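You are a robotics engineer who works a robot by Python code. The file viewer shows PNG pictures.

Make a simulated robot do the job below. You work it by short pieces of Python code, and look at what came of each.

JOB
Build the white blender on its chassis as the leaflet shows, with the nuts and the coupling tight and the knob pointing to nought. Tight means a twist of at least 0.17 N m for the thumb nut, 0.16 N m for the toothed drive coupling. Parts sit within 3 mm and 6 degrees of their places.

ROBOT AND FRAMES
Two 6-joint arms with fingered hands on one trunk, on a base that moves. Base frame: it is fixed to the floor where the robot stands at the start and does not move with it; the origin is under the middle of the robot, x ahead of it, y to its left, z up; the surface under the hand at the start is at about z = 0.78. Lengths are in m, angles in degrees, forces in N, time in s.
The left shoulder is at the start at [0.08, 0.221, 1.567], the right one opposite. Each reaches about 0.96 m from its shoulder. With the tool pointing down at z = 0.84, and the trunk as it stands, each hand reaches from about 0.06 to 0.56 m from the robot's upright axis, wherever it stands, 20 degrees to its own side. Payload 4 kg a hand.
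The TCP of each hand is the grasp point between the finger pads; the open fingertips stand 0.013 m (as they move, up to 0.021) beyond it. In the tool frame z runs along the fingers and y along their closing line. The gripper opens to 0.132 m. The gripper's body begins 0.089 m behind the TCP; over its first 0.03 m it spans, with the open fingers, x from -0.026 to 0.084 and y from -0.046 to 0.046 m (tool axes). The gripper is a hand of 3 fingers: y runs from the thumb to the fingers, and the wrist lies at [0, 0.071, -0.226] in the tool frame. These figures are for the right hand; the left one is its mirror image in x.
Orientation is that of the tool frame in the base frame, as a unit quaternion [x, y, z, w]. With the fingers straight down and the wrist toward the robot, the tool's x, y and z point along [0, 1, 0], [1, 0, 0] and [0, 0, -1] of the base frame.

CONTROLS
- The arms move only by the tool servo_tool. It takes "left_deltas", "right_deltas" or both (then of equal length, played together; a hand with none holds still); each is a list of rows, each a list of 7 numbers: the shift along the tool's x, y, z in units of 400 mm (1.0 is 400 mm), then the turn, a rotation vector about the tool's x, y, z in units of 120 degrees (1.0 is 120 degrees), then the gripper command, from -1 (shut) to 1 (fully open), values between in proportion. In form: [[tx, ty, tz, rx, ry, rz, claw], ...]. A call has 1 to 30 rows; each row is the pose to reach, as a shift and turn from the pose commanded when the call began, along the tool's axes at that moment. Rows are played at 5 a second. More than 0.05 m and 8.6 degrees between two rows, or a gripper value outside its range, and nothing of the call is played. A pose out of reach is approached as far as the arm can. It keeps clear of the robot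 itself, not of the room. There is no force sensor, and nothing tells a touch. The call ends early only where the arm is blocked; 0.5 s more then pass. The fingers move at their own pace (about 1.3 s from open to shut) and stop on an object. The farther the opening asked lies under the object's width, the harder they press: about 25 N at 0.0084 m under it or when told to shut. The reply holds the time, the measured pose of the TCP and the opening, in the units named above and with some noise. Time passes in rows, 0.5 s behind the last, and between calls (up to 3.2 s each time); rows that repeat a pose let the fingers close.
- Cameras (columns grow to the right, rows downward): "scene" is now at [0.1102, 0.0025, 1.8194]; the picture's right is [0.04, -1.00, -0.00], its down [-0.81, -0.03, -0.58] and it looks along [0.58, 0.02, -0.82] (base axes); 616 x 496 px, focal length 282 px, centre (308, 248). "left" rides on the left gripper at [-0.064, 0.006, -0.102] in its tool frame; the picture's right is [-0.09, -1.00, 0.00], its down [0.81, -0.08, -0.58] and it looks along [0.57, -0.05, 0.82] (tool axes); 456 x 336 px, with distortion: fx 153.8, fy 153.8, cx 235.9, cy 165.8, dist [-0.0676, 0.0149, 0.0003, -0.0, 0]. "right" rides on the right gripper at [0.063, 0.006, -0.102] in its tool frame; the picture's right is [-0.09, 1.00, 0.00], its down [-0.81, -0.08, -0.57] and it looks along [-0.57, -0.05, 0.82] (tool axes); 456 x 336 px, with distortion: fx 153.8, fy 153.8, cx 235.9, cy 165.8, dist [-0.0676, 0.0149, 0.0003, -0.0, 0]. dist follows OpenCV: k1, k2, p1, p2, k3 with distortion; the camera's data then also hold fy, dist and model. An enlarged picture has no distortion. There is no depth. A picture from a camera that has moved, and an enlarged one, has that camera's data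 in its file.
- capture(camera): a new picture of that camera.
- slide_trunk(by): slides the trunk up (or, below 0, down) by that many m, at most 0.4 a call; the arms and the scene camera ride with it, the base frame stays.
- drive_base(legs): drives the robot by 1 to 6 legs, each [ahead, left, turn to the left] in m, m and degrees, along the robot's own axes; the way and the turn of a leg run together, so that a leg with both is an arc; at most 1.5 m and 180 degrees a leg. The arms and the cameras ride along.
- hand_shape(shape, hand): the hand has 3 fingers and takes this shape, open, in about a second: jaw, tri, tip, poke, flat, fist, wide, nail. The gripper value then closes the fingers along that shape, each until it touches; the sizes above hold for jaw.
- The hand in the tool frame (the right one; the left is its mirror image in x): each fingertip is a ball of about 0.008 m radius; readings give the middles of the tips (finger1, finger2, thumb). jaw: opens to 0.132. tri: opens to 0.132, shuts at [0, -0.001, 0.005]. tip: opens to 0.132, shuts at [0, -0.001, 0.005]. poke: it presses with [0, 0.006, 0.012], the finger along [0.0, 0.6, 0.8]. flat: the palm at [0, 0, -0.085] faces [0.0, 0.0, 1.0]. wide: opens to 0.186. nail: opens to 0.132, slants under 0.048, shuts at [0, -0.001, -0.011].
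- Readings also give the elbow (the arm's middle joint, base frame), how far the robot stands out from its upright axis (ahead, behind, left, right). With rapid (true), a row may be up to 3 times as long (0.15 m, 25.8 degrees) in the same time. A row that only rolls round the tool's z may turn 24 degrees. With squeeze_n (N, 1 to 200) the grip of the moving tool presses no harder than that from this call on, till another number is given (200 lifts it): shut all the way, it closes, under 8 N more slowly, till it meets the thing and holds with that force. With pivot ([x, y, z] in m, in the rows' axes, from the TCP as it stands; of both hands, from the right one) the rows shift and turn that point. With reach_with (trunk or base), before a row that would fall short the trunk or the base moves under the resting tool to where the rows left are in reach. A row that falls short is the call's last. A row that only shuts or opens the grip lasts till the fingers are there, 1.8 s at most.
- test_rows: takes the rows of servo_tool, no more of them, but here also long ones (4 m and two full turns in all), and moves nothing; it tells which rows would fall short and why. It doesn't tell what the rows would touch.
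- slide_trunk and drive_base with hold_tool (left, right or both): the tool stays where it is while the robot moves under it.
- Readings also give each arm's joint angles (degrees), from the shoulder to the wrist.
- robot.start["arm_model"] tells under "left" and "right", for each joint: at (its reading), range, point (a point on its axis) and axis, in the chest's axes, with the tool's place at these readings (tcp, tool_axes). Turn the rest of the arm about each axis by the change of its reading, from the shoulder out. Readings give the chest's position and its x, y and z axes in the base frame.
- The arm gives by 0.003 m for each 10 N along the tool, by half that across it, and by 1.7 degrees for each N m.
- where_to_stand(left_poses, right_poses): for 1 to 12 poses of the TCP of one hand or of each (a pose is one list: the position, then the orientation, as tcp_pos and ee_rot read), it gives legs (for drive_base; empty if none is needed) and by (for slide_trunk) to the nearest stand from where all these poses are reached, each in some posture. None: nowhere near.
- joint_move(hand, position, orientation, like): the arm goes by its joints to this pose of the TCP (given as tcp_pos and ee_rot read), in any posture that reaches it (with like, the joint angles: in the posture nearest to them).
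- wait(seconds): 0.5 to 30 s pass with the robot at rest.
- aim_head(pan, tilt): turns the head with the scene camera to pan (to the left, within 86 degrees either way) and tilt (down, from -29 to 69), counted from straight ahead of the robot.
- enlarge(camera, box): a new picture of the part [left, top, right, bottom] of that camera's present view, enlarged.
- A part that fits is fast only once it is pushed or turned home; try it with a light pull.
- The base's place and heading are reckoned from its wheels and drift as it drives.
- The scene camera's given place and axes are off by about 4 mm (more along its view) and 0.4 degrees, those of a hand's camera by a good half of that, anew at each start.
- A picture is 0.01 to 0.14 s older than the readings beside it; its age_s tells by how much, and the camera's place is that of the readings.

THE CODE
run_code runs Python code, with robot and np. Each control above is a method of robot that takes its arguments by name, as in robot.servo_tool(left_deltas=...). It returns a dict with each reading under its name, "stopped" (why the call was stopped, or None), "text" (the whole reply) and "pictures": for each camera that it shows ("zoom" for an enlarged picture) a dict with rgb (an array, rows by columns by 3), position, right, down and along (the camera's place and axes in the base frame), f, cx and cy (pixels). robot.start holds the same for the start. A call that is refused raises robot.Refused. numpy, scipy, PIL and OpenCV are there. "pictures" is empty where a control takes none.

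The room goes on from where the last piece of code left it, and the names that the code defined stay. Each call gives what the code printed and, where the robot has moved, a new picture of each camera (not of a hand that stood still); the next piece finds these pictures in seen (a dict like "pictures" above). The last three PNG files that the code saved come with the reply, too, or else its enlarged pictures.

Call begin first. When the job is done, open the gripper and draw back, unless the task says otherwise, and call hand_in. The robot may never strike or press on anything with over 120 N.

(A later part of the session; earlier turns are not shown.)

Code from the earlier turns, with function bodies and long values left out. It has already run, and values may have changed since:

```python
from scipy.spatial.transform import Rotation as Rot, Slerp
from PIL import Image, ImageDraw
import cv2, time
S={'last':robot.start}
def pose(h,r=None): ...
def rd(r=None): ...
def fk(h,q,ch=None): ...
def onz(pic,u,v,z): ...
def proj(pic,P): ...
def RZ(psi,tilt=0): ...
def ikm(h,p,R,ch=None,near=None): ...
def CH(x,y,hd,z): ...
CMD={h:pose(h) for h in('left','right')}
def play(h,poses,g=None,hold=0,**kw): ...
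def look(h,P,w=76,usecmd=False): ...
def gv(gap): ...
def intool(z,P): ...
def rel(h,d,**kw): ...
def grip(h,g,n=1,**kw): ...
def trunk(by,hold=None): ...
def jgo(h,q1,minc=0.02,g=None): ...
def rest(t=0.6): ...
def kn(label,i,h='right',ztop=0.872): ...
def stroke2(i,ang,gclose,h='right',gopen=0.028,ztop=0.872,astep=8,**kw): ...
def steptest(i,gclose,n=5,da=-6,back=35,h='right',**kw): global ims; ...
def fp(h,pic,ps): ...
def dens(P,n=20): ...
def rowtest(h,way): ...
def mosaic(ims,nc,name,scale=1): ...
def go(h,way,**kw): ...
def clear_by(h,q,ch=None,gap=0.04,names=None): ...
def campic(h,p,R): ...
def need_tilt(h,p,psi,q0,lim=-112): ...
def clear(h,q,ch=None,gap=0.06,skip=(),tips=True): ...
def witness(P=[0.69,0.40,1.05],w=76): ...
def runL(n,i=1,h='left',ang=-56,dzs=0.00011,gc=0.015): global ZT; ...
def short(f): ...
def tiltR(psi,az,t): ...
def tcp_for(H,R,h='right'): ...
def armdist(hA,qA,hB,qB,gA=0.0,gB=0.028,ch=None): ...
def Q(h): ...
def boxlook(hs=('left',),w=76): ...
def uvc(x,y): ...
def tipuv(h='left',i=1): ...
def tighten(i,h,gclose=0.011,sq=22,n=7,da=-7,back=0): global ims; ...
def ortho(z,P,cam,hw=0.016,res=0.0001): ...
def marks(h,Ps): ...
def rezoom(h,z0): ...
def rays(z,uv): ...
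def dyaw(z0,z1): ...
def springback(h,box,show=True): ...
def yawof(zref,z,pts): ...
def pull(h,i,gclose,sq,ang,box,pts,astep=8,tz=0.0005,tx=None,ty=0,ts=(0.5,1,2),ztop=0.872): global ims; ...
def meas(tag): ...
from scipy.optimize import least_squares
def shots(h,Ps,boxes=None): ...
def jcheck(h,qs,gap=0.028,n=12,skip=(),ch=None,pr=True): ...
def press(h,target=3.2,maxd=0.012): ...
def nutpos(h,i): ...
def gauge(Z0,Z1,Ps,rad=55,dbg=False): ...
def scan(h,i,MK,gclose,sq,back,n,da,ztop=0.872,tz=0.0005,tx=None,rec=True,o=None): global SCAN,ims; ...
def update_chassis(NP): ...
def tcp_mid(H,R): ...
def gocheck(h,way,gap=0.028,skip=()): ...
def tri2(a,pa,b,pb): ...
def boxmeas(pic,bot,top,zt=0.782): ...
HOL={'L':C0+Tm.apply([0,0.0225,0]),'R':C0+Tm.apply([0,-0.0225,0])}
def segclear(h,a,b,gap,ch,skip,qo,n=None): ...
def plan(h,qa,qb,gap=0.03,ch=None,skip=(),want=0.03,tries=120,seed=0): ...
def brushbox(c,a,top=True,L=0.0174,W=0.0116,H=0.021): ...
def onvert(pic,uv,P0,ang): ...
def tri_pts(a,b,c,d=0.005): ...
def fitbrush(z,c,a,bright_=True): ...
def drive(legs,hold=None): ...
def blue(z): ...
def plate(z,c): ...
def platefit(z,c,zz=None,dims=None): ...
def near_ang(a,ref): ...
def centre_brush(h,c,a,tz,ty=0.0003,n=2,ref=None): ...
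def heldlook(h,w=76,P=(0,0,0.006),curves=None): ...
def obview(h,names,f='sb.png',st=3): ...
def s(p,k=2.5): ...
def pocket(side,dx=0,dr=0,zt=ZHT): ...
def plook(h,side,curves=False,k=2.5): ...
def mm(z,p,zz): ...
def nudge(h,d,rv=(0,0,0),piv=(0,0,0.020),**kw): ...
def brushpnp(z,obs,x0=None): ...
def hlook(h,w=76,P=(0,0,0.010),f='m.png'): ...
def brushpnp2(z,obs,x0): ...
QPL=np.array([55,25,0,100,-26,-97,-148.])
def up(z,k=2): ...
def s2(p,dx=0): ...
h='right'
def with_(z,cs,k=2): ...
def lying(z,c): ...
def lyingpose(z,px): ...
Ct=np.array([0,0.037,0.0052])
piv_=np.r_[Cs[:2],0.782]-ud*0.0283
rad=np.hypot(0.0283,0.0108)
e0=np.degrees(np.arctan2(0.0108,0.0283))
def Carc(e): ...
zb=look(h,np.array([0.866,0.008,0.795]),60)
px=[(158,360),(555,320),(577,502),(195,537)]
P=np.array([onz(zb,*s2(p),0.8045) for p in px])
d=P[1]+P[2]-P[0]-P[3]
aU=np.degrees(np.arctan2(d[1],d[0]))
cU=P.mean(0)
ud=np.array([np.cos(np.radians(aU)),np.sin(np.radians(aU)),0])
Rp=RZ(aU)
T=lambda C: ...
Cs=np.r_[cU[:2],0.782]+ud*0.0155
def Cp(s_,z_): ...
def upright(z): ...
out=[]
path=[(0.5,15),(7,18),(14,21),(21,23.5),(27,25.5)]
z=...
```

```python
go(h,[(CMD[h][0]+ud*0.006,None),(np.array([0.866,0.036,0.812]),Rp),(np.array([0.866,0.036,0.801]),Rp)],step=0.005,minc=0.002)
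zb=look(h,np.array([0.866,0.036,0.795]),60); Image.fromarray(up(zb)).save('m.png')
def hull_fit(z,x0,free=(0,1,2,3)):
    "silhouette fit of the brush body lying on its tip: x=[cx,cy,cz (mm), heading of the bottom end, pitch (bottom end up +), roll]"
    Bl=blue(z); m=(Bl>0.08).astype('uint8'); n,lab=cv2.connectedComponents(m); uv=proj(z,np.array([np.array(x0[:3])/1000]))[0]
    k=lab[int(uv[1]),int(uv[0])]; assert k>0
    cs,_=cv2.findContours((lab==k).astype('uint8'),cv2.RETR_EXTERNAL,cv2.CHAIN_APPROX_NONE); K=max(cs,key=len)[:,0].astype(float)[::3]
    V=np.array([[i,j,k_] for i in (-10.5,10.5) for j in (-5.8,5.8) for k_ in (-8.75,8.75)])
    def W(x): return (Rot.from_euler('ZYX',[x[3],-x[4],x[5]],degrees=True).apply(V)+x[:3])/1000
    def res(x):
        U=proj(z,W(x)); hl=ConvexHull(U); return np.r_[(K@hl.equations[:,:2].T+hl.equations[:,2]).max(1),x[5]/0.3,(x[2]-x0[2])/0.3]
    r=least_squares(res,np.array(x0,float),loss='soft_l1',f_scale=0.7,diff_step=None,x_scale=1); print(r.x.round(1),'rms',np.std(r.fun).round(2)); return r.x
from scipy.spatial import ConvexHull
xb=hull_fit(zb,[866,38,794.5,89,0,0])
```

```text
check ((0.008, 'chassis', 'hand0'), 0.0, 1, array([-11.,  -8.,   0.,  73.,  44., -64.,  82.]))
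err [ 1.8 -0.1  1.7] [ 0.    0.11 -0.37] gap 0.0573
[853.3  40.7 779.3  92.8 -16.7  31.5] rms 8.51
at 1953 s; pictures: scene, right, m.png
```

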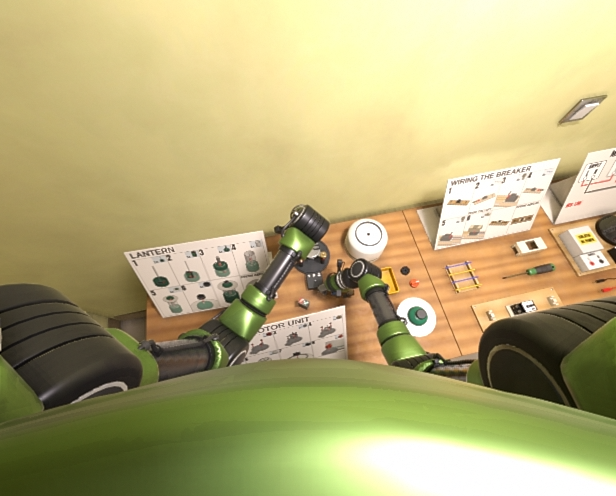

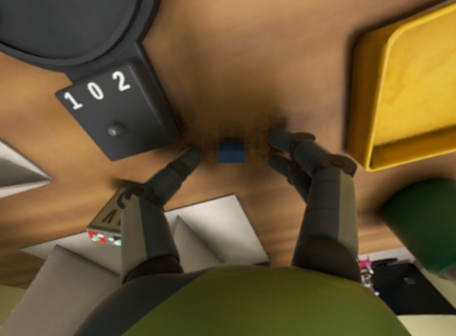

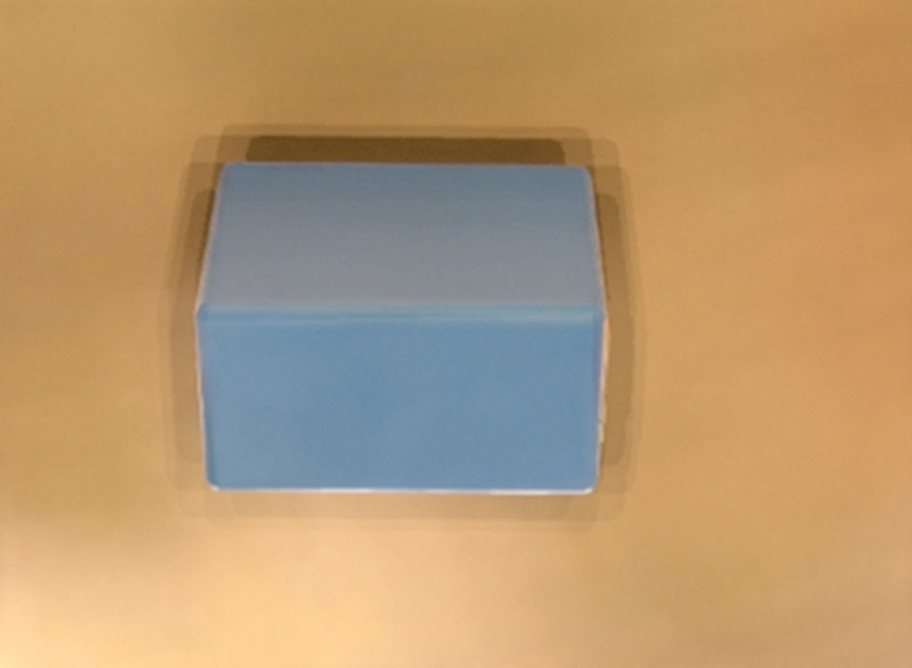

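```python
def levelpose(z,px,zz=0.8032):
    P=np.array([onz(z,*s2(p),zz) for p in px]); d=P[1]+P[2]-P[0]-P[3]; print(P.mean(0),np.degrees(np.arctan2(d[1],d[0])),np.linalg.norm(d)/2,np.linalg.norm(P[3]-P[0]),np.linalg.norm(P[2]-P[1])); return P.mean(0),np.degrees(np.arctan2(d[1],d[0]))
cU,aU=levelpose(zb,[(195,312),(608,314),(596,494),(207,490)])
ALL=['leafB','lantern','box','swbox','tray','cover','nuts','struts']
def ev(tag,p,R,gap=0.02,near=None):
    q,e=ikm('right',np.array(p),R,near=Q('right') if near is None else near); cb=clear_by('right',q,None,gap,ALL); print(tag,q.round(),round(e,1),{k:v for k,v in cb.items() if v[0]<45},armdist('right',q,'left',Q('left'))[0])
for xy in ((0.88,0.01),(0.90,0.012)):
    print(xy)
    ev('cage0',[*xy,0.799],RZ(0))
    ev('pick',[*xy,0.80],tiltR(-90,0,15))
    for psi in (-10,10,25):
        ev('place%d'%psi,[*xy,0.803],tiltR(psi,psi-90,50)); ev('   repick',[*xy,0.803],RZ(psi-154),near=[-10,0,0,70,20,-30,150])
ev('insert',np.r_[HOL['R'][:2],0.882],RZ(-146),0.006,near=[-10,0,0,70,20,-30,150])
```

```text
[0.867  0.0386 0.8032] -97.71977109580781 0.021725469105323695 0.01134396676917289 0.011505033228386153
(0.88, 0.01)
cage0 [ -15.    9.    0.   53.   10. -101.   13.] 0.0 {'leafB': (40, 'fore'), 'tray': (44, 'hand8')} 0.042
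pick [ -4.   5.   0.  57.  42. -78.  84.] 0.0 {'swbox': (17, 'hand6'), 'tray': (18, 'hand7'), 'cover': (34, 'hand16'), 'nuts': (44, 'hand16')} 0.096
place-10 [ 14.  23.   0.  12.  33. -89. -41.] 1.3 {'tray': (12, 'hand8')} 0.167
   repick [ -19.  -14.    0.   78.   -6.  -25. -172.] 1.4 {'leafB': (1, 'hand19')} 0.101
place10 [  8.  26.   0.  12.  21. -92. -45.] 17.9 {'swbox': (43, 'hand1'), 'tray': (29, 'hand11'), 'cover': (38, 'hand19')} 0.154
   repick [-13. -13.   0.  78.  30. -31. 136.] 0.0 {'leafB': (24, 'hand19'), 'swbox': (38, 'hand6'), 'tray': (37, 'hand7')} 0.105
place25 [  3.  28.   0.  12.  12. -93. -50.] 28.9 {'swbox': (41, 'hand1'), 'tray': (40, 'hand6'), 'cover': (36, 'hand19')} 0.14
   repick [-10. -12.   0.  77.  41. -41. 113.] 0.0 {'leafB': (38, 'fore'), 'swbox': (29, 'hand6'), 'tray': (31, 'hand7')} 0.105
(0.9, 0.012)
cage0 [ -14.   13.    0.   48.    9. -100.   13.] 0.0 {'tray': (42, 'hand8')} 0.044
pick [ -4.   9.   0.  52.  42. -77.  84.] 0.0 {'swbox': (18, 'hand6'), 'tray': (17, 'hand7'), 'cover': (23, 'hand16'), 'nuts': (37, 'hand15')} 0.088
place-10 [ 13.  24.   0.  12.  33. -88. -39.] 7.1 {'tray': (12, 'hand8')} 0.156
   repick [ -19.  -11.    0.   76.   -6.  -25. -172.] 3.0 {'leafB': (7, 'fore')} 0.089
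place10 [  7.  27.   0.  12.  21. -91. -44.] 24.3 {'swbox': (44, 'hand1'), 'tray': (31, 'hand8'), 'cover': (38, 'hand17')} 0.144
   repick [-13. -10.   0.  75.  30. -31. 136.] 0.0 {'leafB': (28, 'fore'), 'swbox': (39, 'hand6'), 'tray': (36, 'hand7'), 'nuts': (43, 'hand6')} 0.095
place25 [  3.  29.   0.  12.  13. -92. -49.] 35.7 {'swbox': (41, 'hand1'), 'tray': (39, 'hand6'), 'cover': (32, 'hand17')} 0.137
   repick [ -9.  -9.   0.  74.  41. -41. 113.] 0.0 {'leafB': (41, 'fore'), 'swbox': (30, 'hand6'), 'tray': (29, 'hand7'), 'cover': (43, 'hand16')} 0.095
insert [-22.   7.   0.  71.  12. -39. 161.] 0.0 {'nuts': (8, 'hand4')} -0.021
at 1953 s; pictures: none, as the robot has not moved
```

```python
qa=Q('left'); print(qa)
for mid in ([[-25,0,0,125,-25,-95,-135],[15,10,0,125,-25,-100,-145]],[[-25,3,0,130,-25,-100,-135]],[[-28,5,0,120,-25,-95,-135],[0,15,0,125,-25,-100,-145]]):
    qs=[qa]+[np.array(m,float) for m in mid]+[QPL]; print([round(float(segclear('left',x,y,0.01,None,(),Q('right'))),3) for x,y in zip(qs,qs[1:])],[fk('left',q)[0].round(2) for q in qs])
```

```text
[ -33.8    2.8    0.    96.3  -30.7  -72.6 -128.9]
[0.076, 0.032, 0.023] [array([0.99, 0.15, 1.  ]), array([0.96, 0.21, 1.15]), array([1.  , 0.5 , 1.21]), array([0.85, 0.82, 1.2 ])]
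[0.076, -0.006] [array([0.99, 0.15, 1.  ]), array([0.96, 0.21, 1.19]), array([0.85, 0.82, 1.2 ])]
[0.076, -0.001, -0.014] [array([0.99, 0.15, 1.  ]), array([0.98, 0.18, 1.15]), array([1.05, 0.39, 1.25]), array([0.85, 0.82, 1.2 ])]
at 1953 s; pictures: none, as the robot has not moved
```

```python
m1=np.array([-25,0,0,128,-25,-95,-135.]); QPL2=np.array([25,3,0,132,-25,-98,-145.])
for zt in (1.582,1.52):
    ch=CH(0.51,0.133,0,zt); print(zt,fk('left',QPL2,ch)[0],clear('left',QPL2,ch,0.01,(),True),segclear('left',m1,QPL2,0.01,ch,(),Q('right')))
print(segclear('left',qa,m1,0.01,None,(),Q('right')))
jgo('left',m1,minc=0.03); jgo('left',QPL2,minc=0.03); rd()
```

```text
1.582 [0.9313 0.5591 1.2049] (0.09, 'wall', 'hand15') 0.061
1.52 [0.9313 0.5591 1.1429] (0.032, 'leafB', 'fore') 0.03
0.076
check ((0.085, 'leafB', 'fore'), 0.0, 6, array([ -25.,    0.,    0.,  128.,  -25.,  -95., -135.]))
check ((0.064, 'wall', 'hand6'), 0.0, 6, array([  25.,    3.,    0.,  132.,  -25.,  -98., -145.]))
left [0.9342, 0.5616, 1.2033] [0.983, -0.177, 0.057, -0.011] gap 0.0065 jaw J [25.1, 3.2, 0.0, 132.0, -24.9, -98.1, -145.0]
right [0.8677, 0.0365, 0.8027] [1.0, -0.013, -0.001, 0.001] gap 0.0573 jaw J [-10.9, -7.9, 0.0, 73.1, 44.5, -63.5, 82.2]
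t 1958.4 stopped None base [0.5095, 0.1324, 0.0] chest [0.5089, 0.1348, 1.5815] trunk [-0.834, 0.006]
at 1958 s; pictures: scene, left
```

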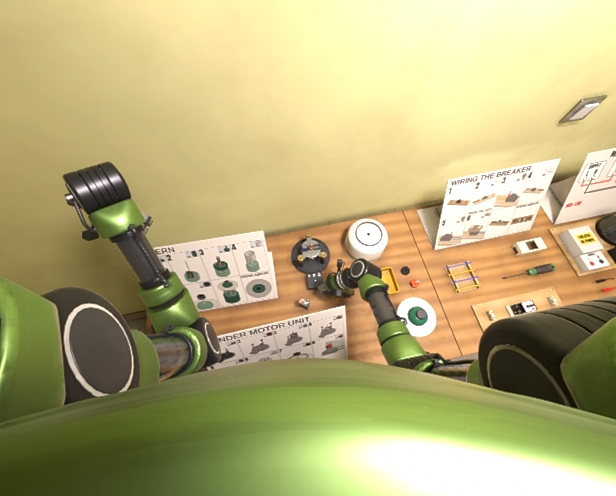

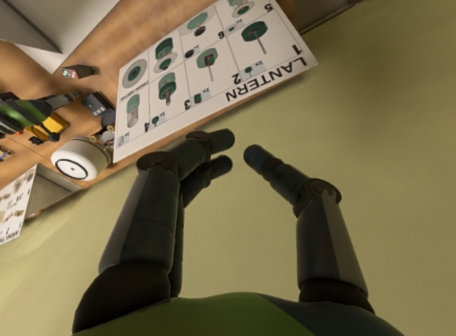

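```python
h='right'; Rp=RZ(aU); Pc=np.r_[cU[:2],0.7995]-Rp.apply([0,0.001,0])
go(h,[(Pc,Rp)],g=gv(0.03),step=0.003,minc=0.002); grip(h,gv(0.03),2)
z=look(h,cU-[0,0,0.008],90); out=[up(z,1)[:330]]
grip(h,gv(0.0155),5,squeeze_n=5); out.append(up(look(h,cU-[0,0,0.008],90),1)[:330])
P2=np.array([0.89,0.008,0.8015])
go(h,[(CMD[h][0]+[0,0,0.002],None),(P2,Rp),(P2,RZ(0))],step=0.006,astep=7,minc=0.002); out.append(up(look(h,P2-[0,0,0.006],90),1)[:330])
rel(h,[0,0,-0.002],step=0.001); grip(h,gv(0.03),4); rest(0.5)
zb=look(h,P2-[0,0,0.006],60); mosaic(out,3,'sb.png'); Image.fromarray(up(zb)).save('m.png')
```

```text
check ((0.004, 'chassis', 'hand3'), 0.0, 3, array([-12.,  -9.,   0.,  73.,  45., -59.,  87.]))
err [0.8 0.7 0.6] [-0.24 -0.21  0.15] gap 0.0298
gap 0.0298 [[0.0115, 0.0227, 0.0055], [-0.0119, 0.0227, 0.0059], [0.0005, -0.0239, 0.0038]] 
gap 0.0174 [[0.0119, 0.0169, 0.0047], [-0.0124, 0.0146, 0.0052], [0.0007, -0.0171, 0.0025]] 
check ((0.007, 'chassis', 'hand3'), 0.0, 5, array([ -14.,    9.,    0.,   53.,    9., -102.,   13.]))
err [-1.3  1.  -0.4] [-0.24 -0.24  0.  ] gap 0.0159
err [-0.  -1.4  1.1] [-0.19 -0.19  0.  ] gap 0.0159
gap 0.029 [[0.0114, 0.0231, 0.0063], [-0.0123, 0.0229, 0.0059], [-0.0002, -0.0243, 0.0035]]
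at 1973 s; pictures: scene, right, sb.png, m.png
```

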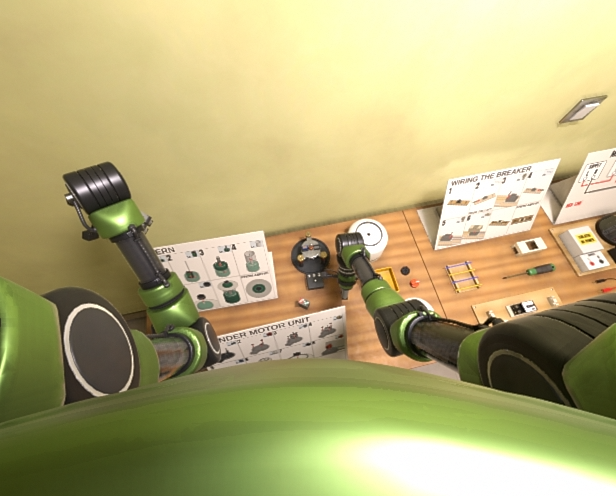

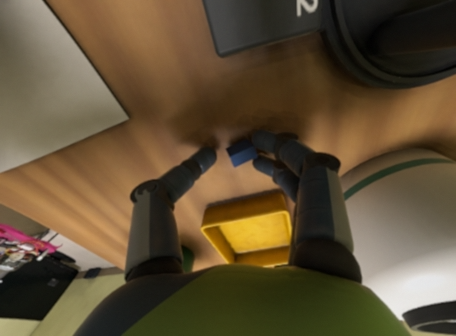

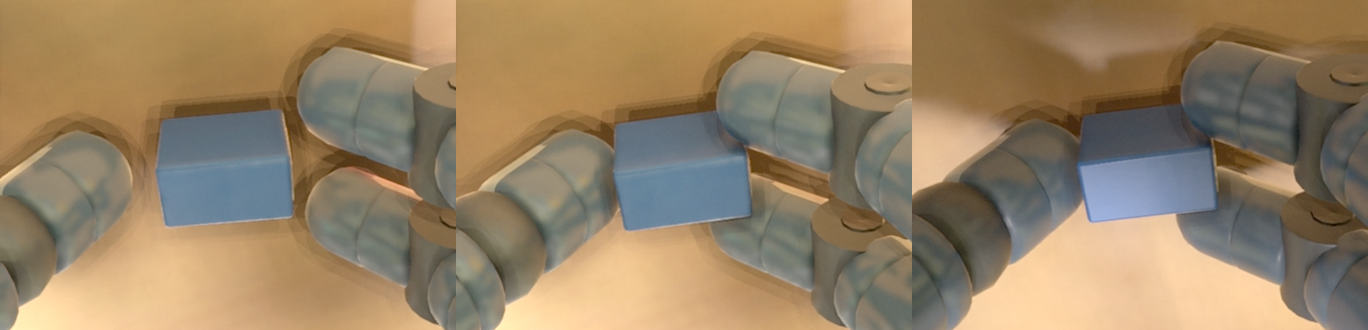

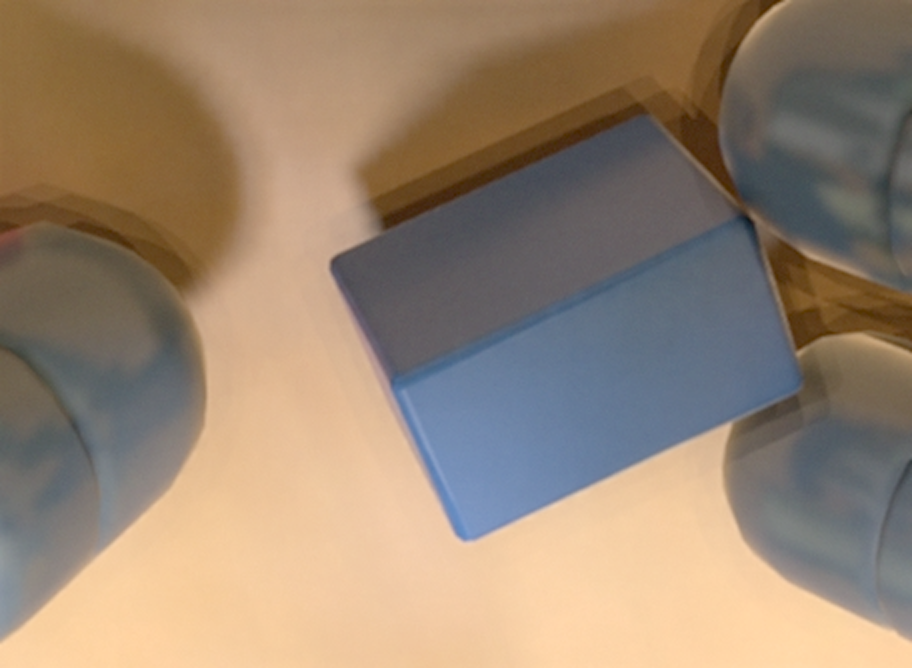

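```python
grip(h,gv(0.042),3); rel(h,[0,0,0.03],step=0.008)
go(h,[(np.array([0.895,0.01,0.832]),RZ(-75))],g=gv(0.028),step=0.01,astep=8)
zb=look(h,np.array([0.895,0.01,0.795]),50); Image.fromarray(up(zb)).save('m.png')
def lyingpnp(z,obs,x0):
    "points (a toward the bottom, w to the left of a, b toward the rear) in mm; x=[cx,cy,cz,heading of a,pitch (bottom end up +)]"
    V=np.array([o[0] for o in obs],float); U=np.array([s2(o[1]) for o in obs])
    def W(x): return (Rot.from_euler('ZY',[x[3],-x[4]],degrees=True).apply(V)+x[:3])/1000
    r=least_squares(lambda x:np.r_[(proj(z,W(x))-U).ravel(),(x[2]-x0[2])/0.5],np.array(x0,float)); print(r.x.round(1),r.fun.round(1)); return r.x
```

```text
gap 0.0403 [[0.0122, 0.0292, 0.0056], [-0.0114, 0.0295, 0.0061], [0.0002, -0.0301, 0.0037]] 
err [0.1 0.1 0.6] [-0.16 -0.16  0.  ] gap 0.0403
check ((0.033, 'swbox', 'hand0'), 0.0, 6, array([ -5.,  -4.,   0.,  75.,  40., -82.,  70.]))
err [-0.3  0.  -0.1] [0.11 0.01 0.06] gap 0.0288
at 1979 s; pictures: scene, right, m.png
```

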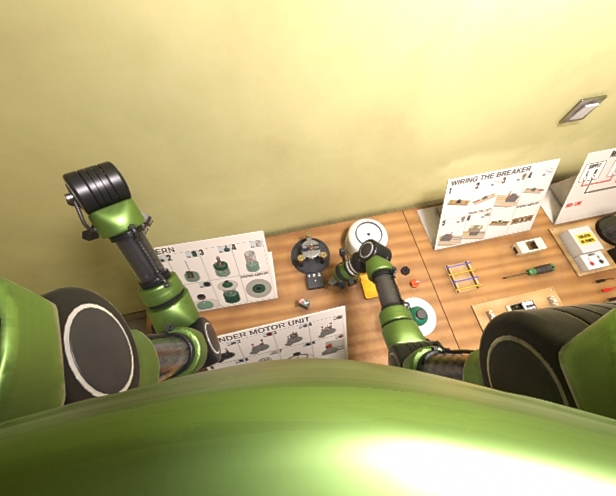

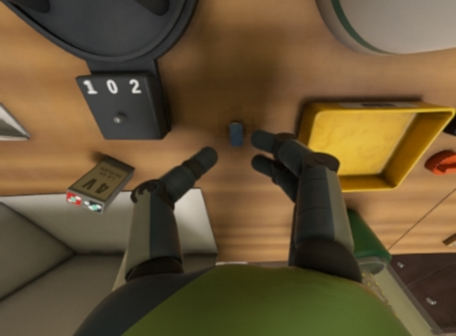

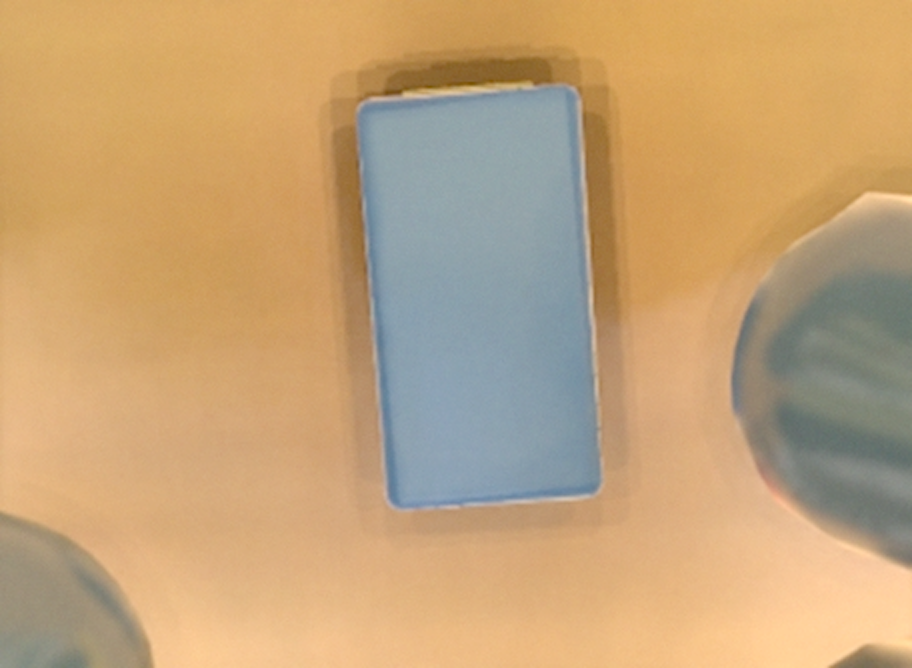

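```python
xb=lyingpnp(zb,[((-10.5,-5.8,8.75),(355,100)),((-10.5,5.8,8.75),(581,83)),((10.5,5.8,8.75),(605,495)),((10.5,-5.8,8.75),(388,511))],[893,10,793.9,195,21])
xb2=lyingpnp(zb,[((-10.5,5.8,8.75),(355,100)),((-10.5,-5.8,8.75),(581,83)),((10.5,-5.8,8.75),(605,495)),((10.5,5.8,8.75),(388,511))],[893,10,793.9,195,21])
```

```text
[897.8   8.5 795.2 193.9  21.8] [ 0.8  1.4 -0.7  1.5 -0.3 -1.4  0.2 -1.9  2.7]
[887.1   6.5 772.5 194.4  27.1] [ 104.3    9.5 -103.4   25.9 -101.6   -7.3  100.1  -22.6  -42.7]
at 1979 s; pictures: none, as the robot has not moved
```

```python
xb=lyingpnp(zb,[((-10.5,-5.8,8.75),(355,100)),((-10.5,5.8,8.75),(581,83)),((10.5,5.8,8.75),(605,495)),((10.5,-5.8,8.75),(388,511))],[893,10,794.0,195,21]); 
Rb=Rot.from_euler('ZY',[xb[3],-21.3],degrees=True); cb=xb[:3]/1000+np.array([-0.0003,0,-0.0007])
G=cb+Rb.apply([0,0,0.0035]); print('grip point',G)
def ev(tag,p,R,gap=0.02,near=None,ch=None):
    q,e=ikm('right',np.array(p),R,ch,near=Q('right') if near is None else near); cb_=clear_by('right',q,ch,gap,ALL); print(tag,q.round(),round(e,1),{k:v for k,v in cb_.items() if v[0]<45})
for zt in (1.582,1.54,1.52):
    ch=CH(0.51,0.133,0,zt); print(zt)
    for t in (22,28):
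        R=tiltR(xb[3]+90,xb[3]+180,t); ev(' pick%d'%t,G-R.apply([0,0.0003,0.0045]),R,0.022,ch=ch)
    for xy in ((0.875,0.025),(0.895,0.025)):
      for psi in (-10,0,10):
        ev(' place %s %d'%(xy,psi),[*xy,0.804],tiltR(psi,psi-90,57),0.022,ch=ch)
```

```text
[897.8   8.5 795.3 193.9  21.8] [ 0.8  1.4 -0.6  1.4 -0.3 -1.3  0.1 -1.8  2.6]
grip point [0.8987 0.0088 0.7979]
1.582
 pick22 [ -7.  20.   0.  34.  37. -83.  76.] 0.0 {'swbox': (17, 'hand6'), 'tray': (17, 'hand7'), 'cover': (32, 'hand16'), 'nuts': (18, 'hand16')}
 pick28 [ -7.  31.   0.  12.  38. -78.  74.] 4.9 {'swbox': (18, 'hand6'), 'tray': (18, 'hand7'), 'cover': (29, 'hand16'), 'nuts': (16, 'hand15')}
 place (0.875, 0.025) -10 [ 14.  21.   0.  12.  36. -89. -45.] 10.3 {'lantern': (37, 'fore'), 'swbox': (36, 'hand1'), 'tray': (20, 'hand11')}
 place (0.875, 0.025) 0 [ 11.  23.   0.  12.  30. -91. -47.] 19.1 {'swbox': (33, 'hand1'), 'tray': (29, 'hand11')}
 place (0.875, 0.025) 10 [  8.  25.   0.  12.  24. -92. -49.] 27.6 {'swbox': (31, 'hand1'), 'tray': (37, 'hand15'), 'cover': (38, 'hand19')}
 place (0.895, 0.025) -10 [ 13.  22.   0.  12.  37. -89. -44.] 15.9 {'swbox': (37, 'hand0'), 'tray': (23, 'hand11')}
 place (0.895, 0.025) 0 [ 11.  24.   0.  12.  31. -90. -45.] 25.0 {'swbox': (36, 'hand1'), 'tray': (31, 'hand11'), 'cover': (44, 'hand19')}
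 place (0.895, 0.025) 10 [  8.  26.   0.  12.  25. -92. -48.] 33.9 {'swbox': (34, 'hand1'), 'tray': (40, 'hand11'), 'cover': (37, 'hand19')}
1.54
 pick22 [ -7.  13.   0.  54.  37. -93.  84.] 0.0 {'swbox': (17, 'hand6'), 'tray': (17, 'hand7'), 'cover': (32, 'hand16'), 'nuts': (18, 'hand16')}
 pick28 [ -7.  19.   0.  42.  37. -93.  85.] 0.0 {'swbox': (16, 'hand6'), 'tray': (16, 'hand7'), 'cover': (27, 'hand16'), 'nuts': (12, 'hand15')}
 place (0.875, 0.025) -10 [  15.   10.    0.   39.   37. -105.  -37.] 0.0 {'lantern': (14, 'fore'), 'swbox': (37, 'hand1'), 'tray': (13, 'hand15')}
 place (0.875, 0.025) 0 [  12.   19.    0.   25.   31. -103.  -44.] 0.0 {'swbox': (33, 'hand1'), 'tray': (13, 'hand15'), 'cover': (22, 'hand19')}
 place (0.875, 0.025) 10 [   9.   27.    0.   12.   24. -100.  -50.] 6.2 {'swbox': (29, 'hand1'), 'tray': (18, 'hand15'), 'cover': (6, 'hand19')}
 place (0.895, 0.025) -10 [  14.   15.    0.   32.   38. -102.  -38.] 0.0 {'lantern': (31, 'fore'), 'swbox': (37, 'hand0'), 'tray': (10, 'hand11'), 'cover': (36, 'hand19')}
 place (0.895, 0.025) 0 [ 11.  26.   0.  12.  31. -98. -47.] 3.4 {'swbox': (36, 'hand1'), 'tray': (15, 'hand11'), 'cover': (14, 'hand19')}
 place (0.895, 0.025) 10 [  8.  28.   0.  12.  25. -99. -49.] 12.7 {'swbox': (32, 'hand1'), 'tray': (24, 'hand15'), 'cover': (6, 'hand19')}
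1.52
 pick22 [ -7.  11.   0.  60.  37. -96.  87.] 0.0 {'swbox': (17, 'hand6'), 'tray': (17, 'hand7'), 'cover': (32, 'hand16'), 'nuts': (18, 'hand16')}
 pick28 [ -7.  16.   0.  51.  37. -98.  88.] 0.0 {'swbox': (16, 'hand6'), 'tray': (16, 'hand7'), 'cover': (27, 'hand16'), 'nuts': (12, 'hand15')}
 place (0.875, 0.025) -10 [  15.    6.    0.   49.   38. -110.  -33.] 0.0 {'lantern': (4, 'fore'), 'swbox': (37, 'hand1'), 'tray': (13, 'hand15')}
 place (0.875, 0.025) 0 [  12.   12.    0.   40.   32. -111.  -40.] 0.0 {'lantern': (30, 'fore'), 'swbox': (33, 'hand1'), 'tray': (13, 'hand15'), 'cover': (22, 'hand19')}
 place (0.875, 0.025) 10 [   9.   21.    0.   27.   25. -109.  -47.] 0.0 {'swbox': (30, 'hand1'), 'tray': (13, 'hand15'), 'cover': (-2, 'hand19')}
 place (0.895, 0.025) -10 [  14.   10.    0.   44.   39. -108.  -33.] 0.0 {'lantern': (19, 'fore'), 'swbox': (37, 'hand0'), 'tray': (10, 'hand11'), 'cover': (36, 'hand19')}
 place (0.895, 0.025) 0 [  11.   18.    0.   32.   32. -108.  -41.] 0.0 {'swbox': (36, 'hand1'), 'tray': (13, 'hand15'), 'cover': (10, 'hand19')}
 place (0.895, 0.025) 10 [   8.   29.    0.   12.   25. -102.  -49.] 3.0 {'swbox': (33, 'hand1'), 'tray': (15, 'hand15'), 'cover': (-7, 'hand19')}
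at 1979 s; pictures: none, as the robot has not moved
```

```python
trunk(-0.047,'right'); h='right'
Rk=tiltR(xb[3]+90,xb[3]+180,26); Pk=G-Rk.apply([0,0.0003,0.0045]); zdir=Rk.apply([0,0,1])
w=[(Pk+[-0.005,0,0.035],Rk),(Pk+[0,0,0.018],Rk)]; gocheck(h,w,0.024); go(h,w,g=gv(0.024),step=0.006,astep=5,minc=0.005)
zb=look(h,cb,50)
V8=np.array([[-10.5,-5.8,8.75],[-10.5,5.8,8.75],[10.5,5.8,8.75],[10.5,-5.8,8.75],[-10.5,-5.8,8.75],[-10.5,-5.8,-8.75],[-10.5,5.8,-8.75],[-10.5,5.8,8.75]])/1000
Image.fromarray(with_(zb,[cb+Rb.apply(V8)])).save('m.png'); print(intool(zb,G)*1000)
```

```text
left clear after (0.045, 'leafB', 'fore')
None [0.5094, 0.1347, 1.5369]
room (0.021, 'nuts', 'hand16') other arm (np.float64(0.312), 'upper', 'upper') [ -7.  14.   0.  54.  37. -98.  88.]
check ((0.021, 'nuts', 'hand16'), 0.0, 5, array([ -7.,  13.,   0.,  56.,  37., -98.,  88.]))
err [1.3 0.3 0.6] [-0.19 -0.05  0.07] gap 0.0252
[ 7.4806  0.2584 21.4409]
at 1983 s; pictures: scene, right, left, m.png
```

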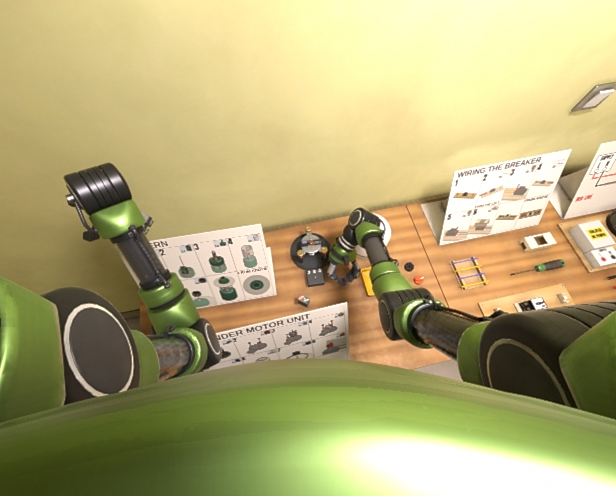

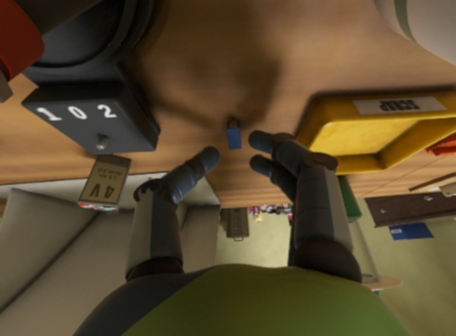

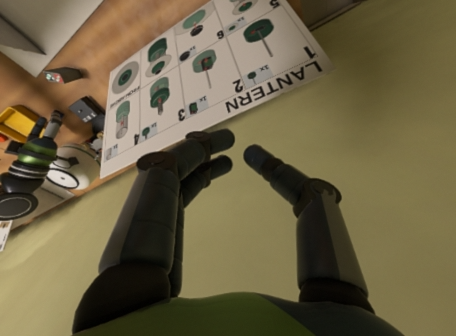

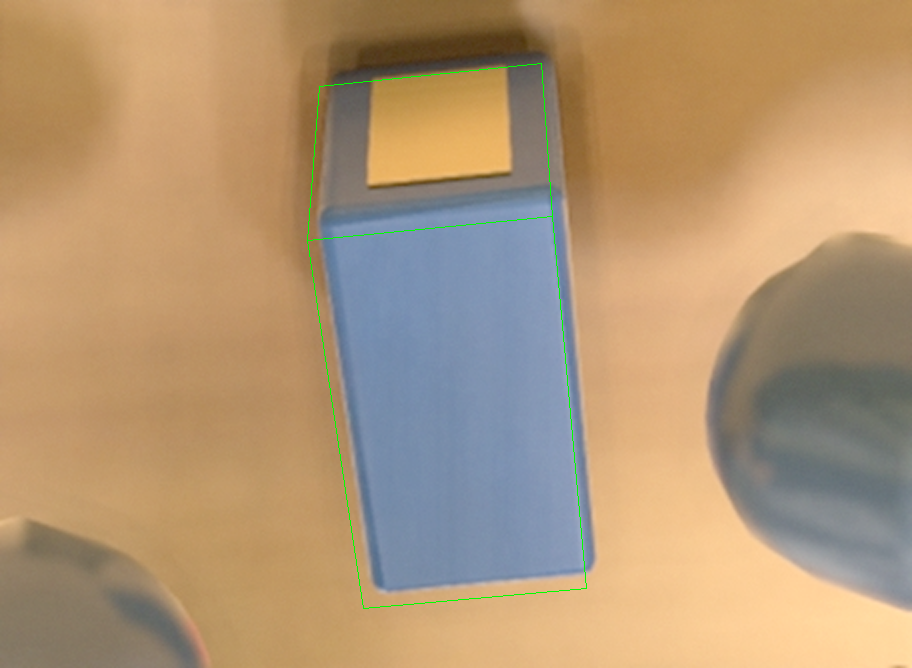

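```python
Pk2=Pk+Rk.apply([0.0004,0.0004,0])
go(h,[(Pk2,Rk)],step=0.004,minc=0.004); z0=look(h,cb,70); print(intool(z0,G)*1000)
grip(h,gv(0.006),6,squeeze_n=7); z1=look(h,cb,70)
rel(h,[0,0,0.012],step=0.003); z2=look(h,cb+[0,0,0.012],70); print(S['last']['right_fingertips'])
mosaic([up(k,1)[:330] for k in (z0,z1,z2)],3,'m.png',1.3)
```

```text
check ((0.016, 'tray', 'hand7'), 0.0, 1, array([ -7.,  15.,   0.,  50.,  37., -95.,  86.]))
err [-0.2 -1.7  0.7] [-0.19 -0.05  0.07] gap 0.0252
[ 0.7338 -1.1073  4.4128]
gap 0.01 [[0.0121, 0.0122, 0.005], [-0.0119, 0.013, 0.0048], [0.0001, -0.011, 0.0039]] 
err [ 0.1 -0.7  0.9] [-0.13 -0.03  0.05] gap 0.01
[[0.0121, 0.0122, 0.005], [-0.0119, 0.013, 0.0048], [0.0001, -0.011, 0.0039]]
at 1989 s; pictures: scene, right, m.png
```

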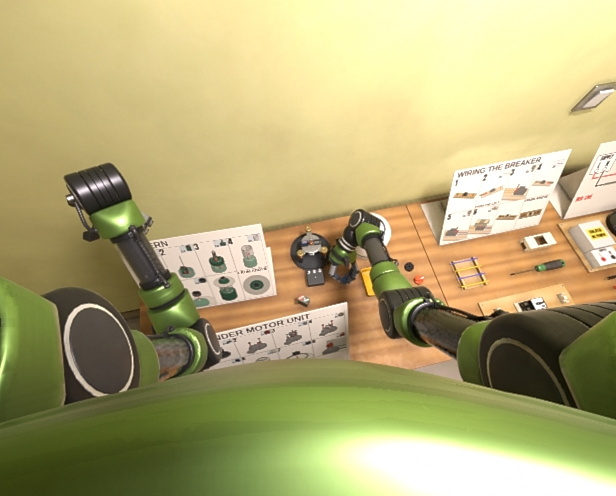

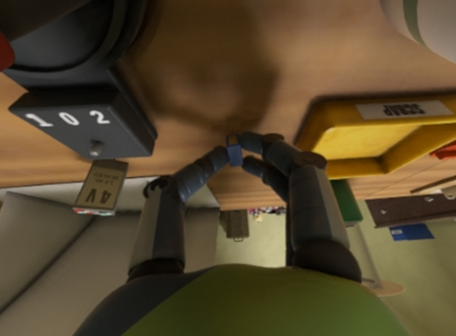

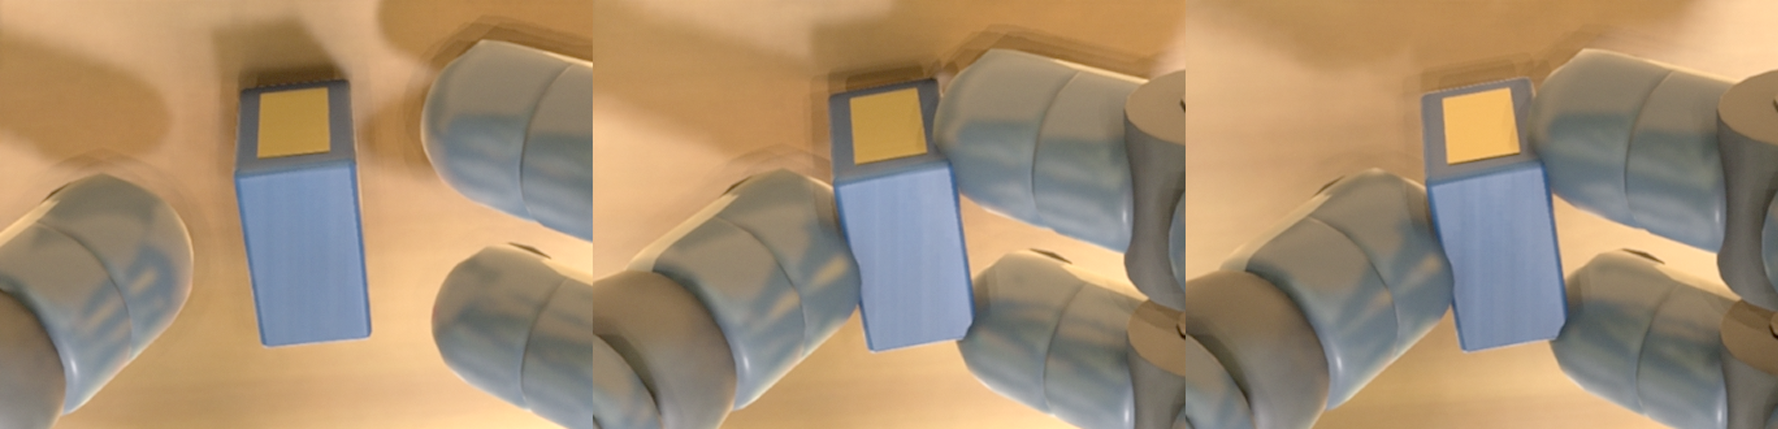

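```python
Rf=tiltR(-2,-92,57); Pf=np.array([0.87,0.027,0.8047])
w=[(np.array([0.89,0.018,0.818]),RZ(-50)),(np.array([0.878,0.025,0.818]),tiltR(-15,-105,25)),(Pf+[0,0,0.010],Rf),(Pf+[0,0,0.003],Rf)]
gocheck(h,w,0.012); go(h,w,step=0.01,astep=7,minc=0.005)
p,R=pose(h); Tt=p+R.apply(np.array(S['last']['right_fingertips'])); print(Tt)
z0=heldlook(h,70)[0]
rel(h,[0,0,-0.003],step=0.001); p,R=pose(h); print((p+R.apply(np.array(S['last']['right_fingertips'])))[:,2])
z1=heldlook(h,70)[0]; grip(h,gv(0.024),4); rest(0.7); z2=heldlook(h,70)[0]
mosaic([up(k,1)[:330] for k in (z0,z1,z2)],3,'m.png',1.3)
```

```text
room (0.014, 'nuts', 'hand16') other arm (np.float64(0.312), 'upper', 'upper') [  12.   13.    0.   37.   33. -108.  -40.]
check ((0.015, 'nuts', 'hand16'), 0.0, 11, array([  13.,   12.,    0.,   39.,   33., -108.,  -40.]))
err [-0.7 -1.5  0.2] [-0.13  0.11 -0.06] gap 0.01
[[0.8819 0.0359 0.8153]
 [0.8822 0.0225 0.7953]
 [0.8584 0.0292 0.8059]]
err [-0.4 -0.6  0.1] [-0.11  0.09 -0.05] gap 0.01
[0.8122 0.7922 0.8028]
gap 0.0257 [[0.0117, 0.0198, 0.0048], [-0.0121, 0.0197, 0.0053], [-0.0007, -0.0204, 0.004]]
at 1998 s; pictures: scene, right, m.png
```

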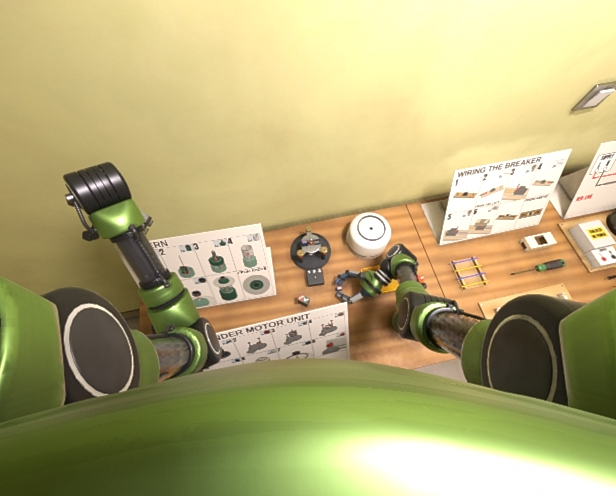

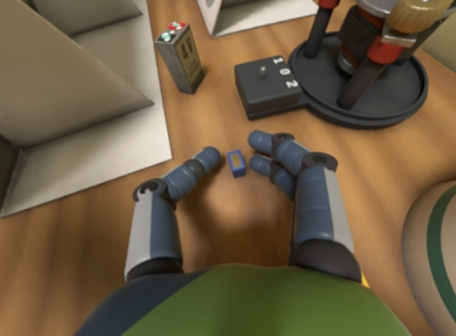

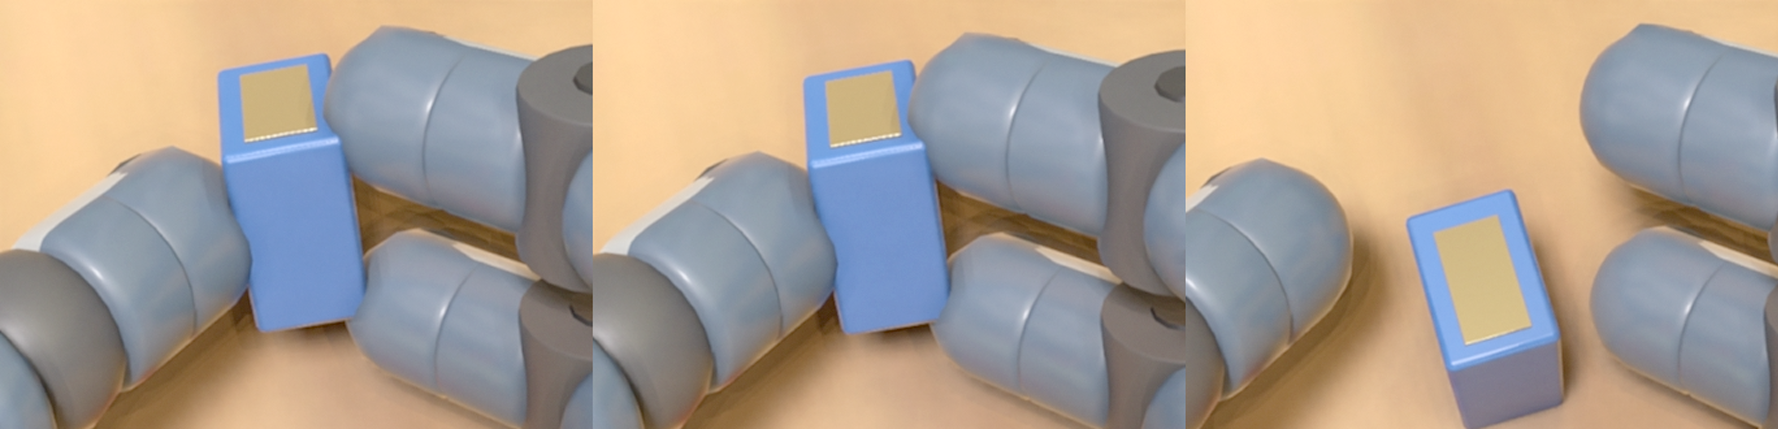

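```python
rel(h,[0,0,0.035],step=0.008)
go(h,[(np.array([0.875,0.02,0.845]),tiltR(-15,-105,25)),(np.array([0.88,0.018,0.845]),RZ(-60))],step=0.01,astep=7)
trunk(0.046,'right')
B1=np.array([0.87,0.017,0.803]); z=look(h,B1,60); c,a_,dm,sd=platefit(z,B1); B1=c; A1=near_ang(a_,95); print(B1,A1,dm,sd)
Image.fromarray(with_(z,brushbox(B1,A1))).save('m.png')
for off in (20,24,28):
    R=RZ(A1+90+off); ev('pick%d'%off,B1,R,0.02,near=[-10,0,0,70,20,-30,150])
```

```text
STOP None ['right hand out of reach, approached as far as the arm can: row 5 (row 5: joint 5 at its end (1 is at the shoulder); short by 0.005 m and 0.0 degrees)']
Traceback (most recent call last):
  File "code39", line 4, in rel
    kw.setdefault('chk',False); return go(h,[(CMD[h][0]+np.array(d,float),None)],**kw)
                                       ~~^^^^^^^^^^^^^^^^^^^^^^^^^^^^^^^^^^^^^^^^^^^^^
  File "code144", line 7, in go
    return _go(h,way,**kw)
  File "code33", line 46, in go
    r=play(h,ps,g,hold,**kw); r=rest(0.5)
  File "code33", line 25, in play
    print('STOP',r['stopped'],[l for l in r['text'].split('\n') if 'reach' in l]); resync(h); raise Exception('stopped')
                                                                                              ^^^^^^^^^^^^^^^^^^^^^^^^^^
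Exception: stopped
at 2000 s; pictures: scene, right
```

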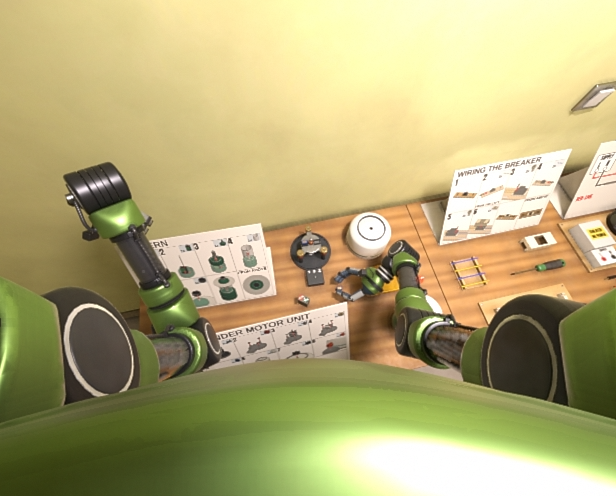

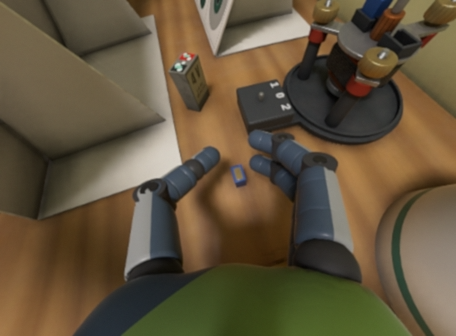

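```python
trunk(0.046,None)
w=[(np.array([0.875,0.02,0.862]),tiltR(-25,-115,40)),(np.array([0.878,0.02,0.85]),tiltR(-45,-135,15)),(np.array([0.88,0.018,0.845]),RZ(-70))]; gocheck(h,w,0.024); go(h,w,step=0.01,astep=7)
B1=np.array([0.87,0.017,0.803]); z=look(h,B1,60); c,a_,dm,sd=platefit(z,B1); B1=c; A1=near_ang(a_,95); print(B1,A1,dm,sd)
Image.fromarray(with_(z,brushbox(B1,A1))).save('m.png')
for off in (20,24,28):
    R=RZ(A1+90+off); ev('pick%d'%off,B1,R,0.02,near=[-10,0,0,70,20,-30,150])
```

```text
left clear after (0.09, 'wall', 'hand15')
right clear after (0.056, 'lantern', 'hand17')
None [0.5102, 0.1343, 1.5805]
room (0.043, 'swbox', 'hand0') other arm (np.float64(0.312), 'upper', 'upper') [ -7.  -5.   0.  79.  39. -86.  69.]
check ((0.045, 'swbox', 'hand0'), 0.0, 8, array([ -7.,  -6.,   0.,  79.,  39., -86.,  70.]))
err [ 1.1 -1.5 -0.4] [-0.21 -0.15 -0.08] gap 0.0258
[0.8706 0.0251 0.803 ] 99.81300838987823 [13.34  7.53] 0.053
pick20 [-19. -14.   0.  79.  17. -26. 156.] 0.0 {'leafB': (1, 'hand19'), 'swbox': (27, 'hand3')}
pick24 [-17. -14.   0.  79.  23. -28. 147.] 0.0 {'leafB': (5, 'hand19'), 'swbox': (25, 'hand3')}
pick28 [-16. -14.   0.  79.  28. -30. 138.] 0.0 {'leafB': (10, 'hand19'), 'swbox': (23, 'hand3')}
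at 2006 s; pictures: scene, right, left, m.png
```

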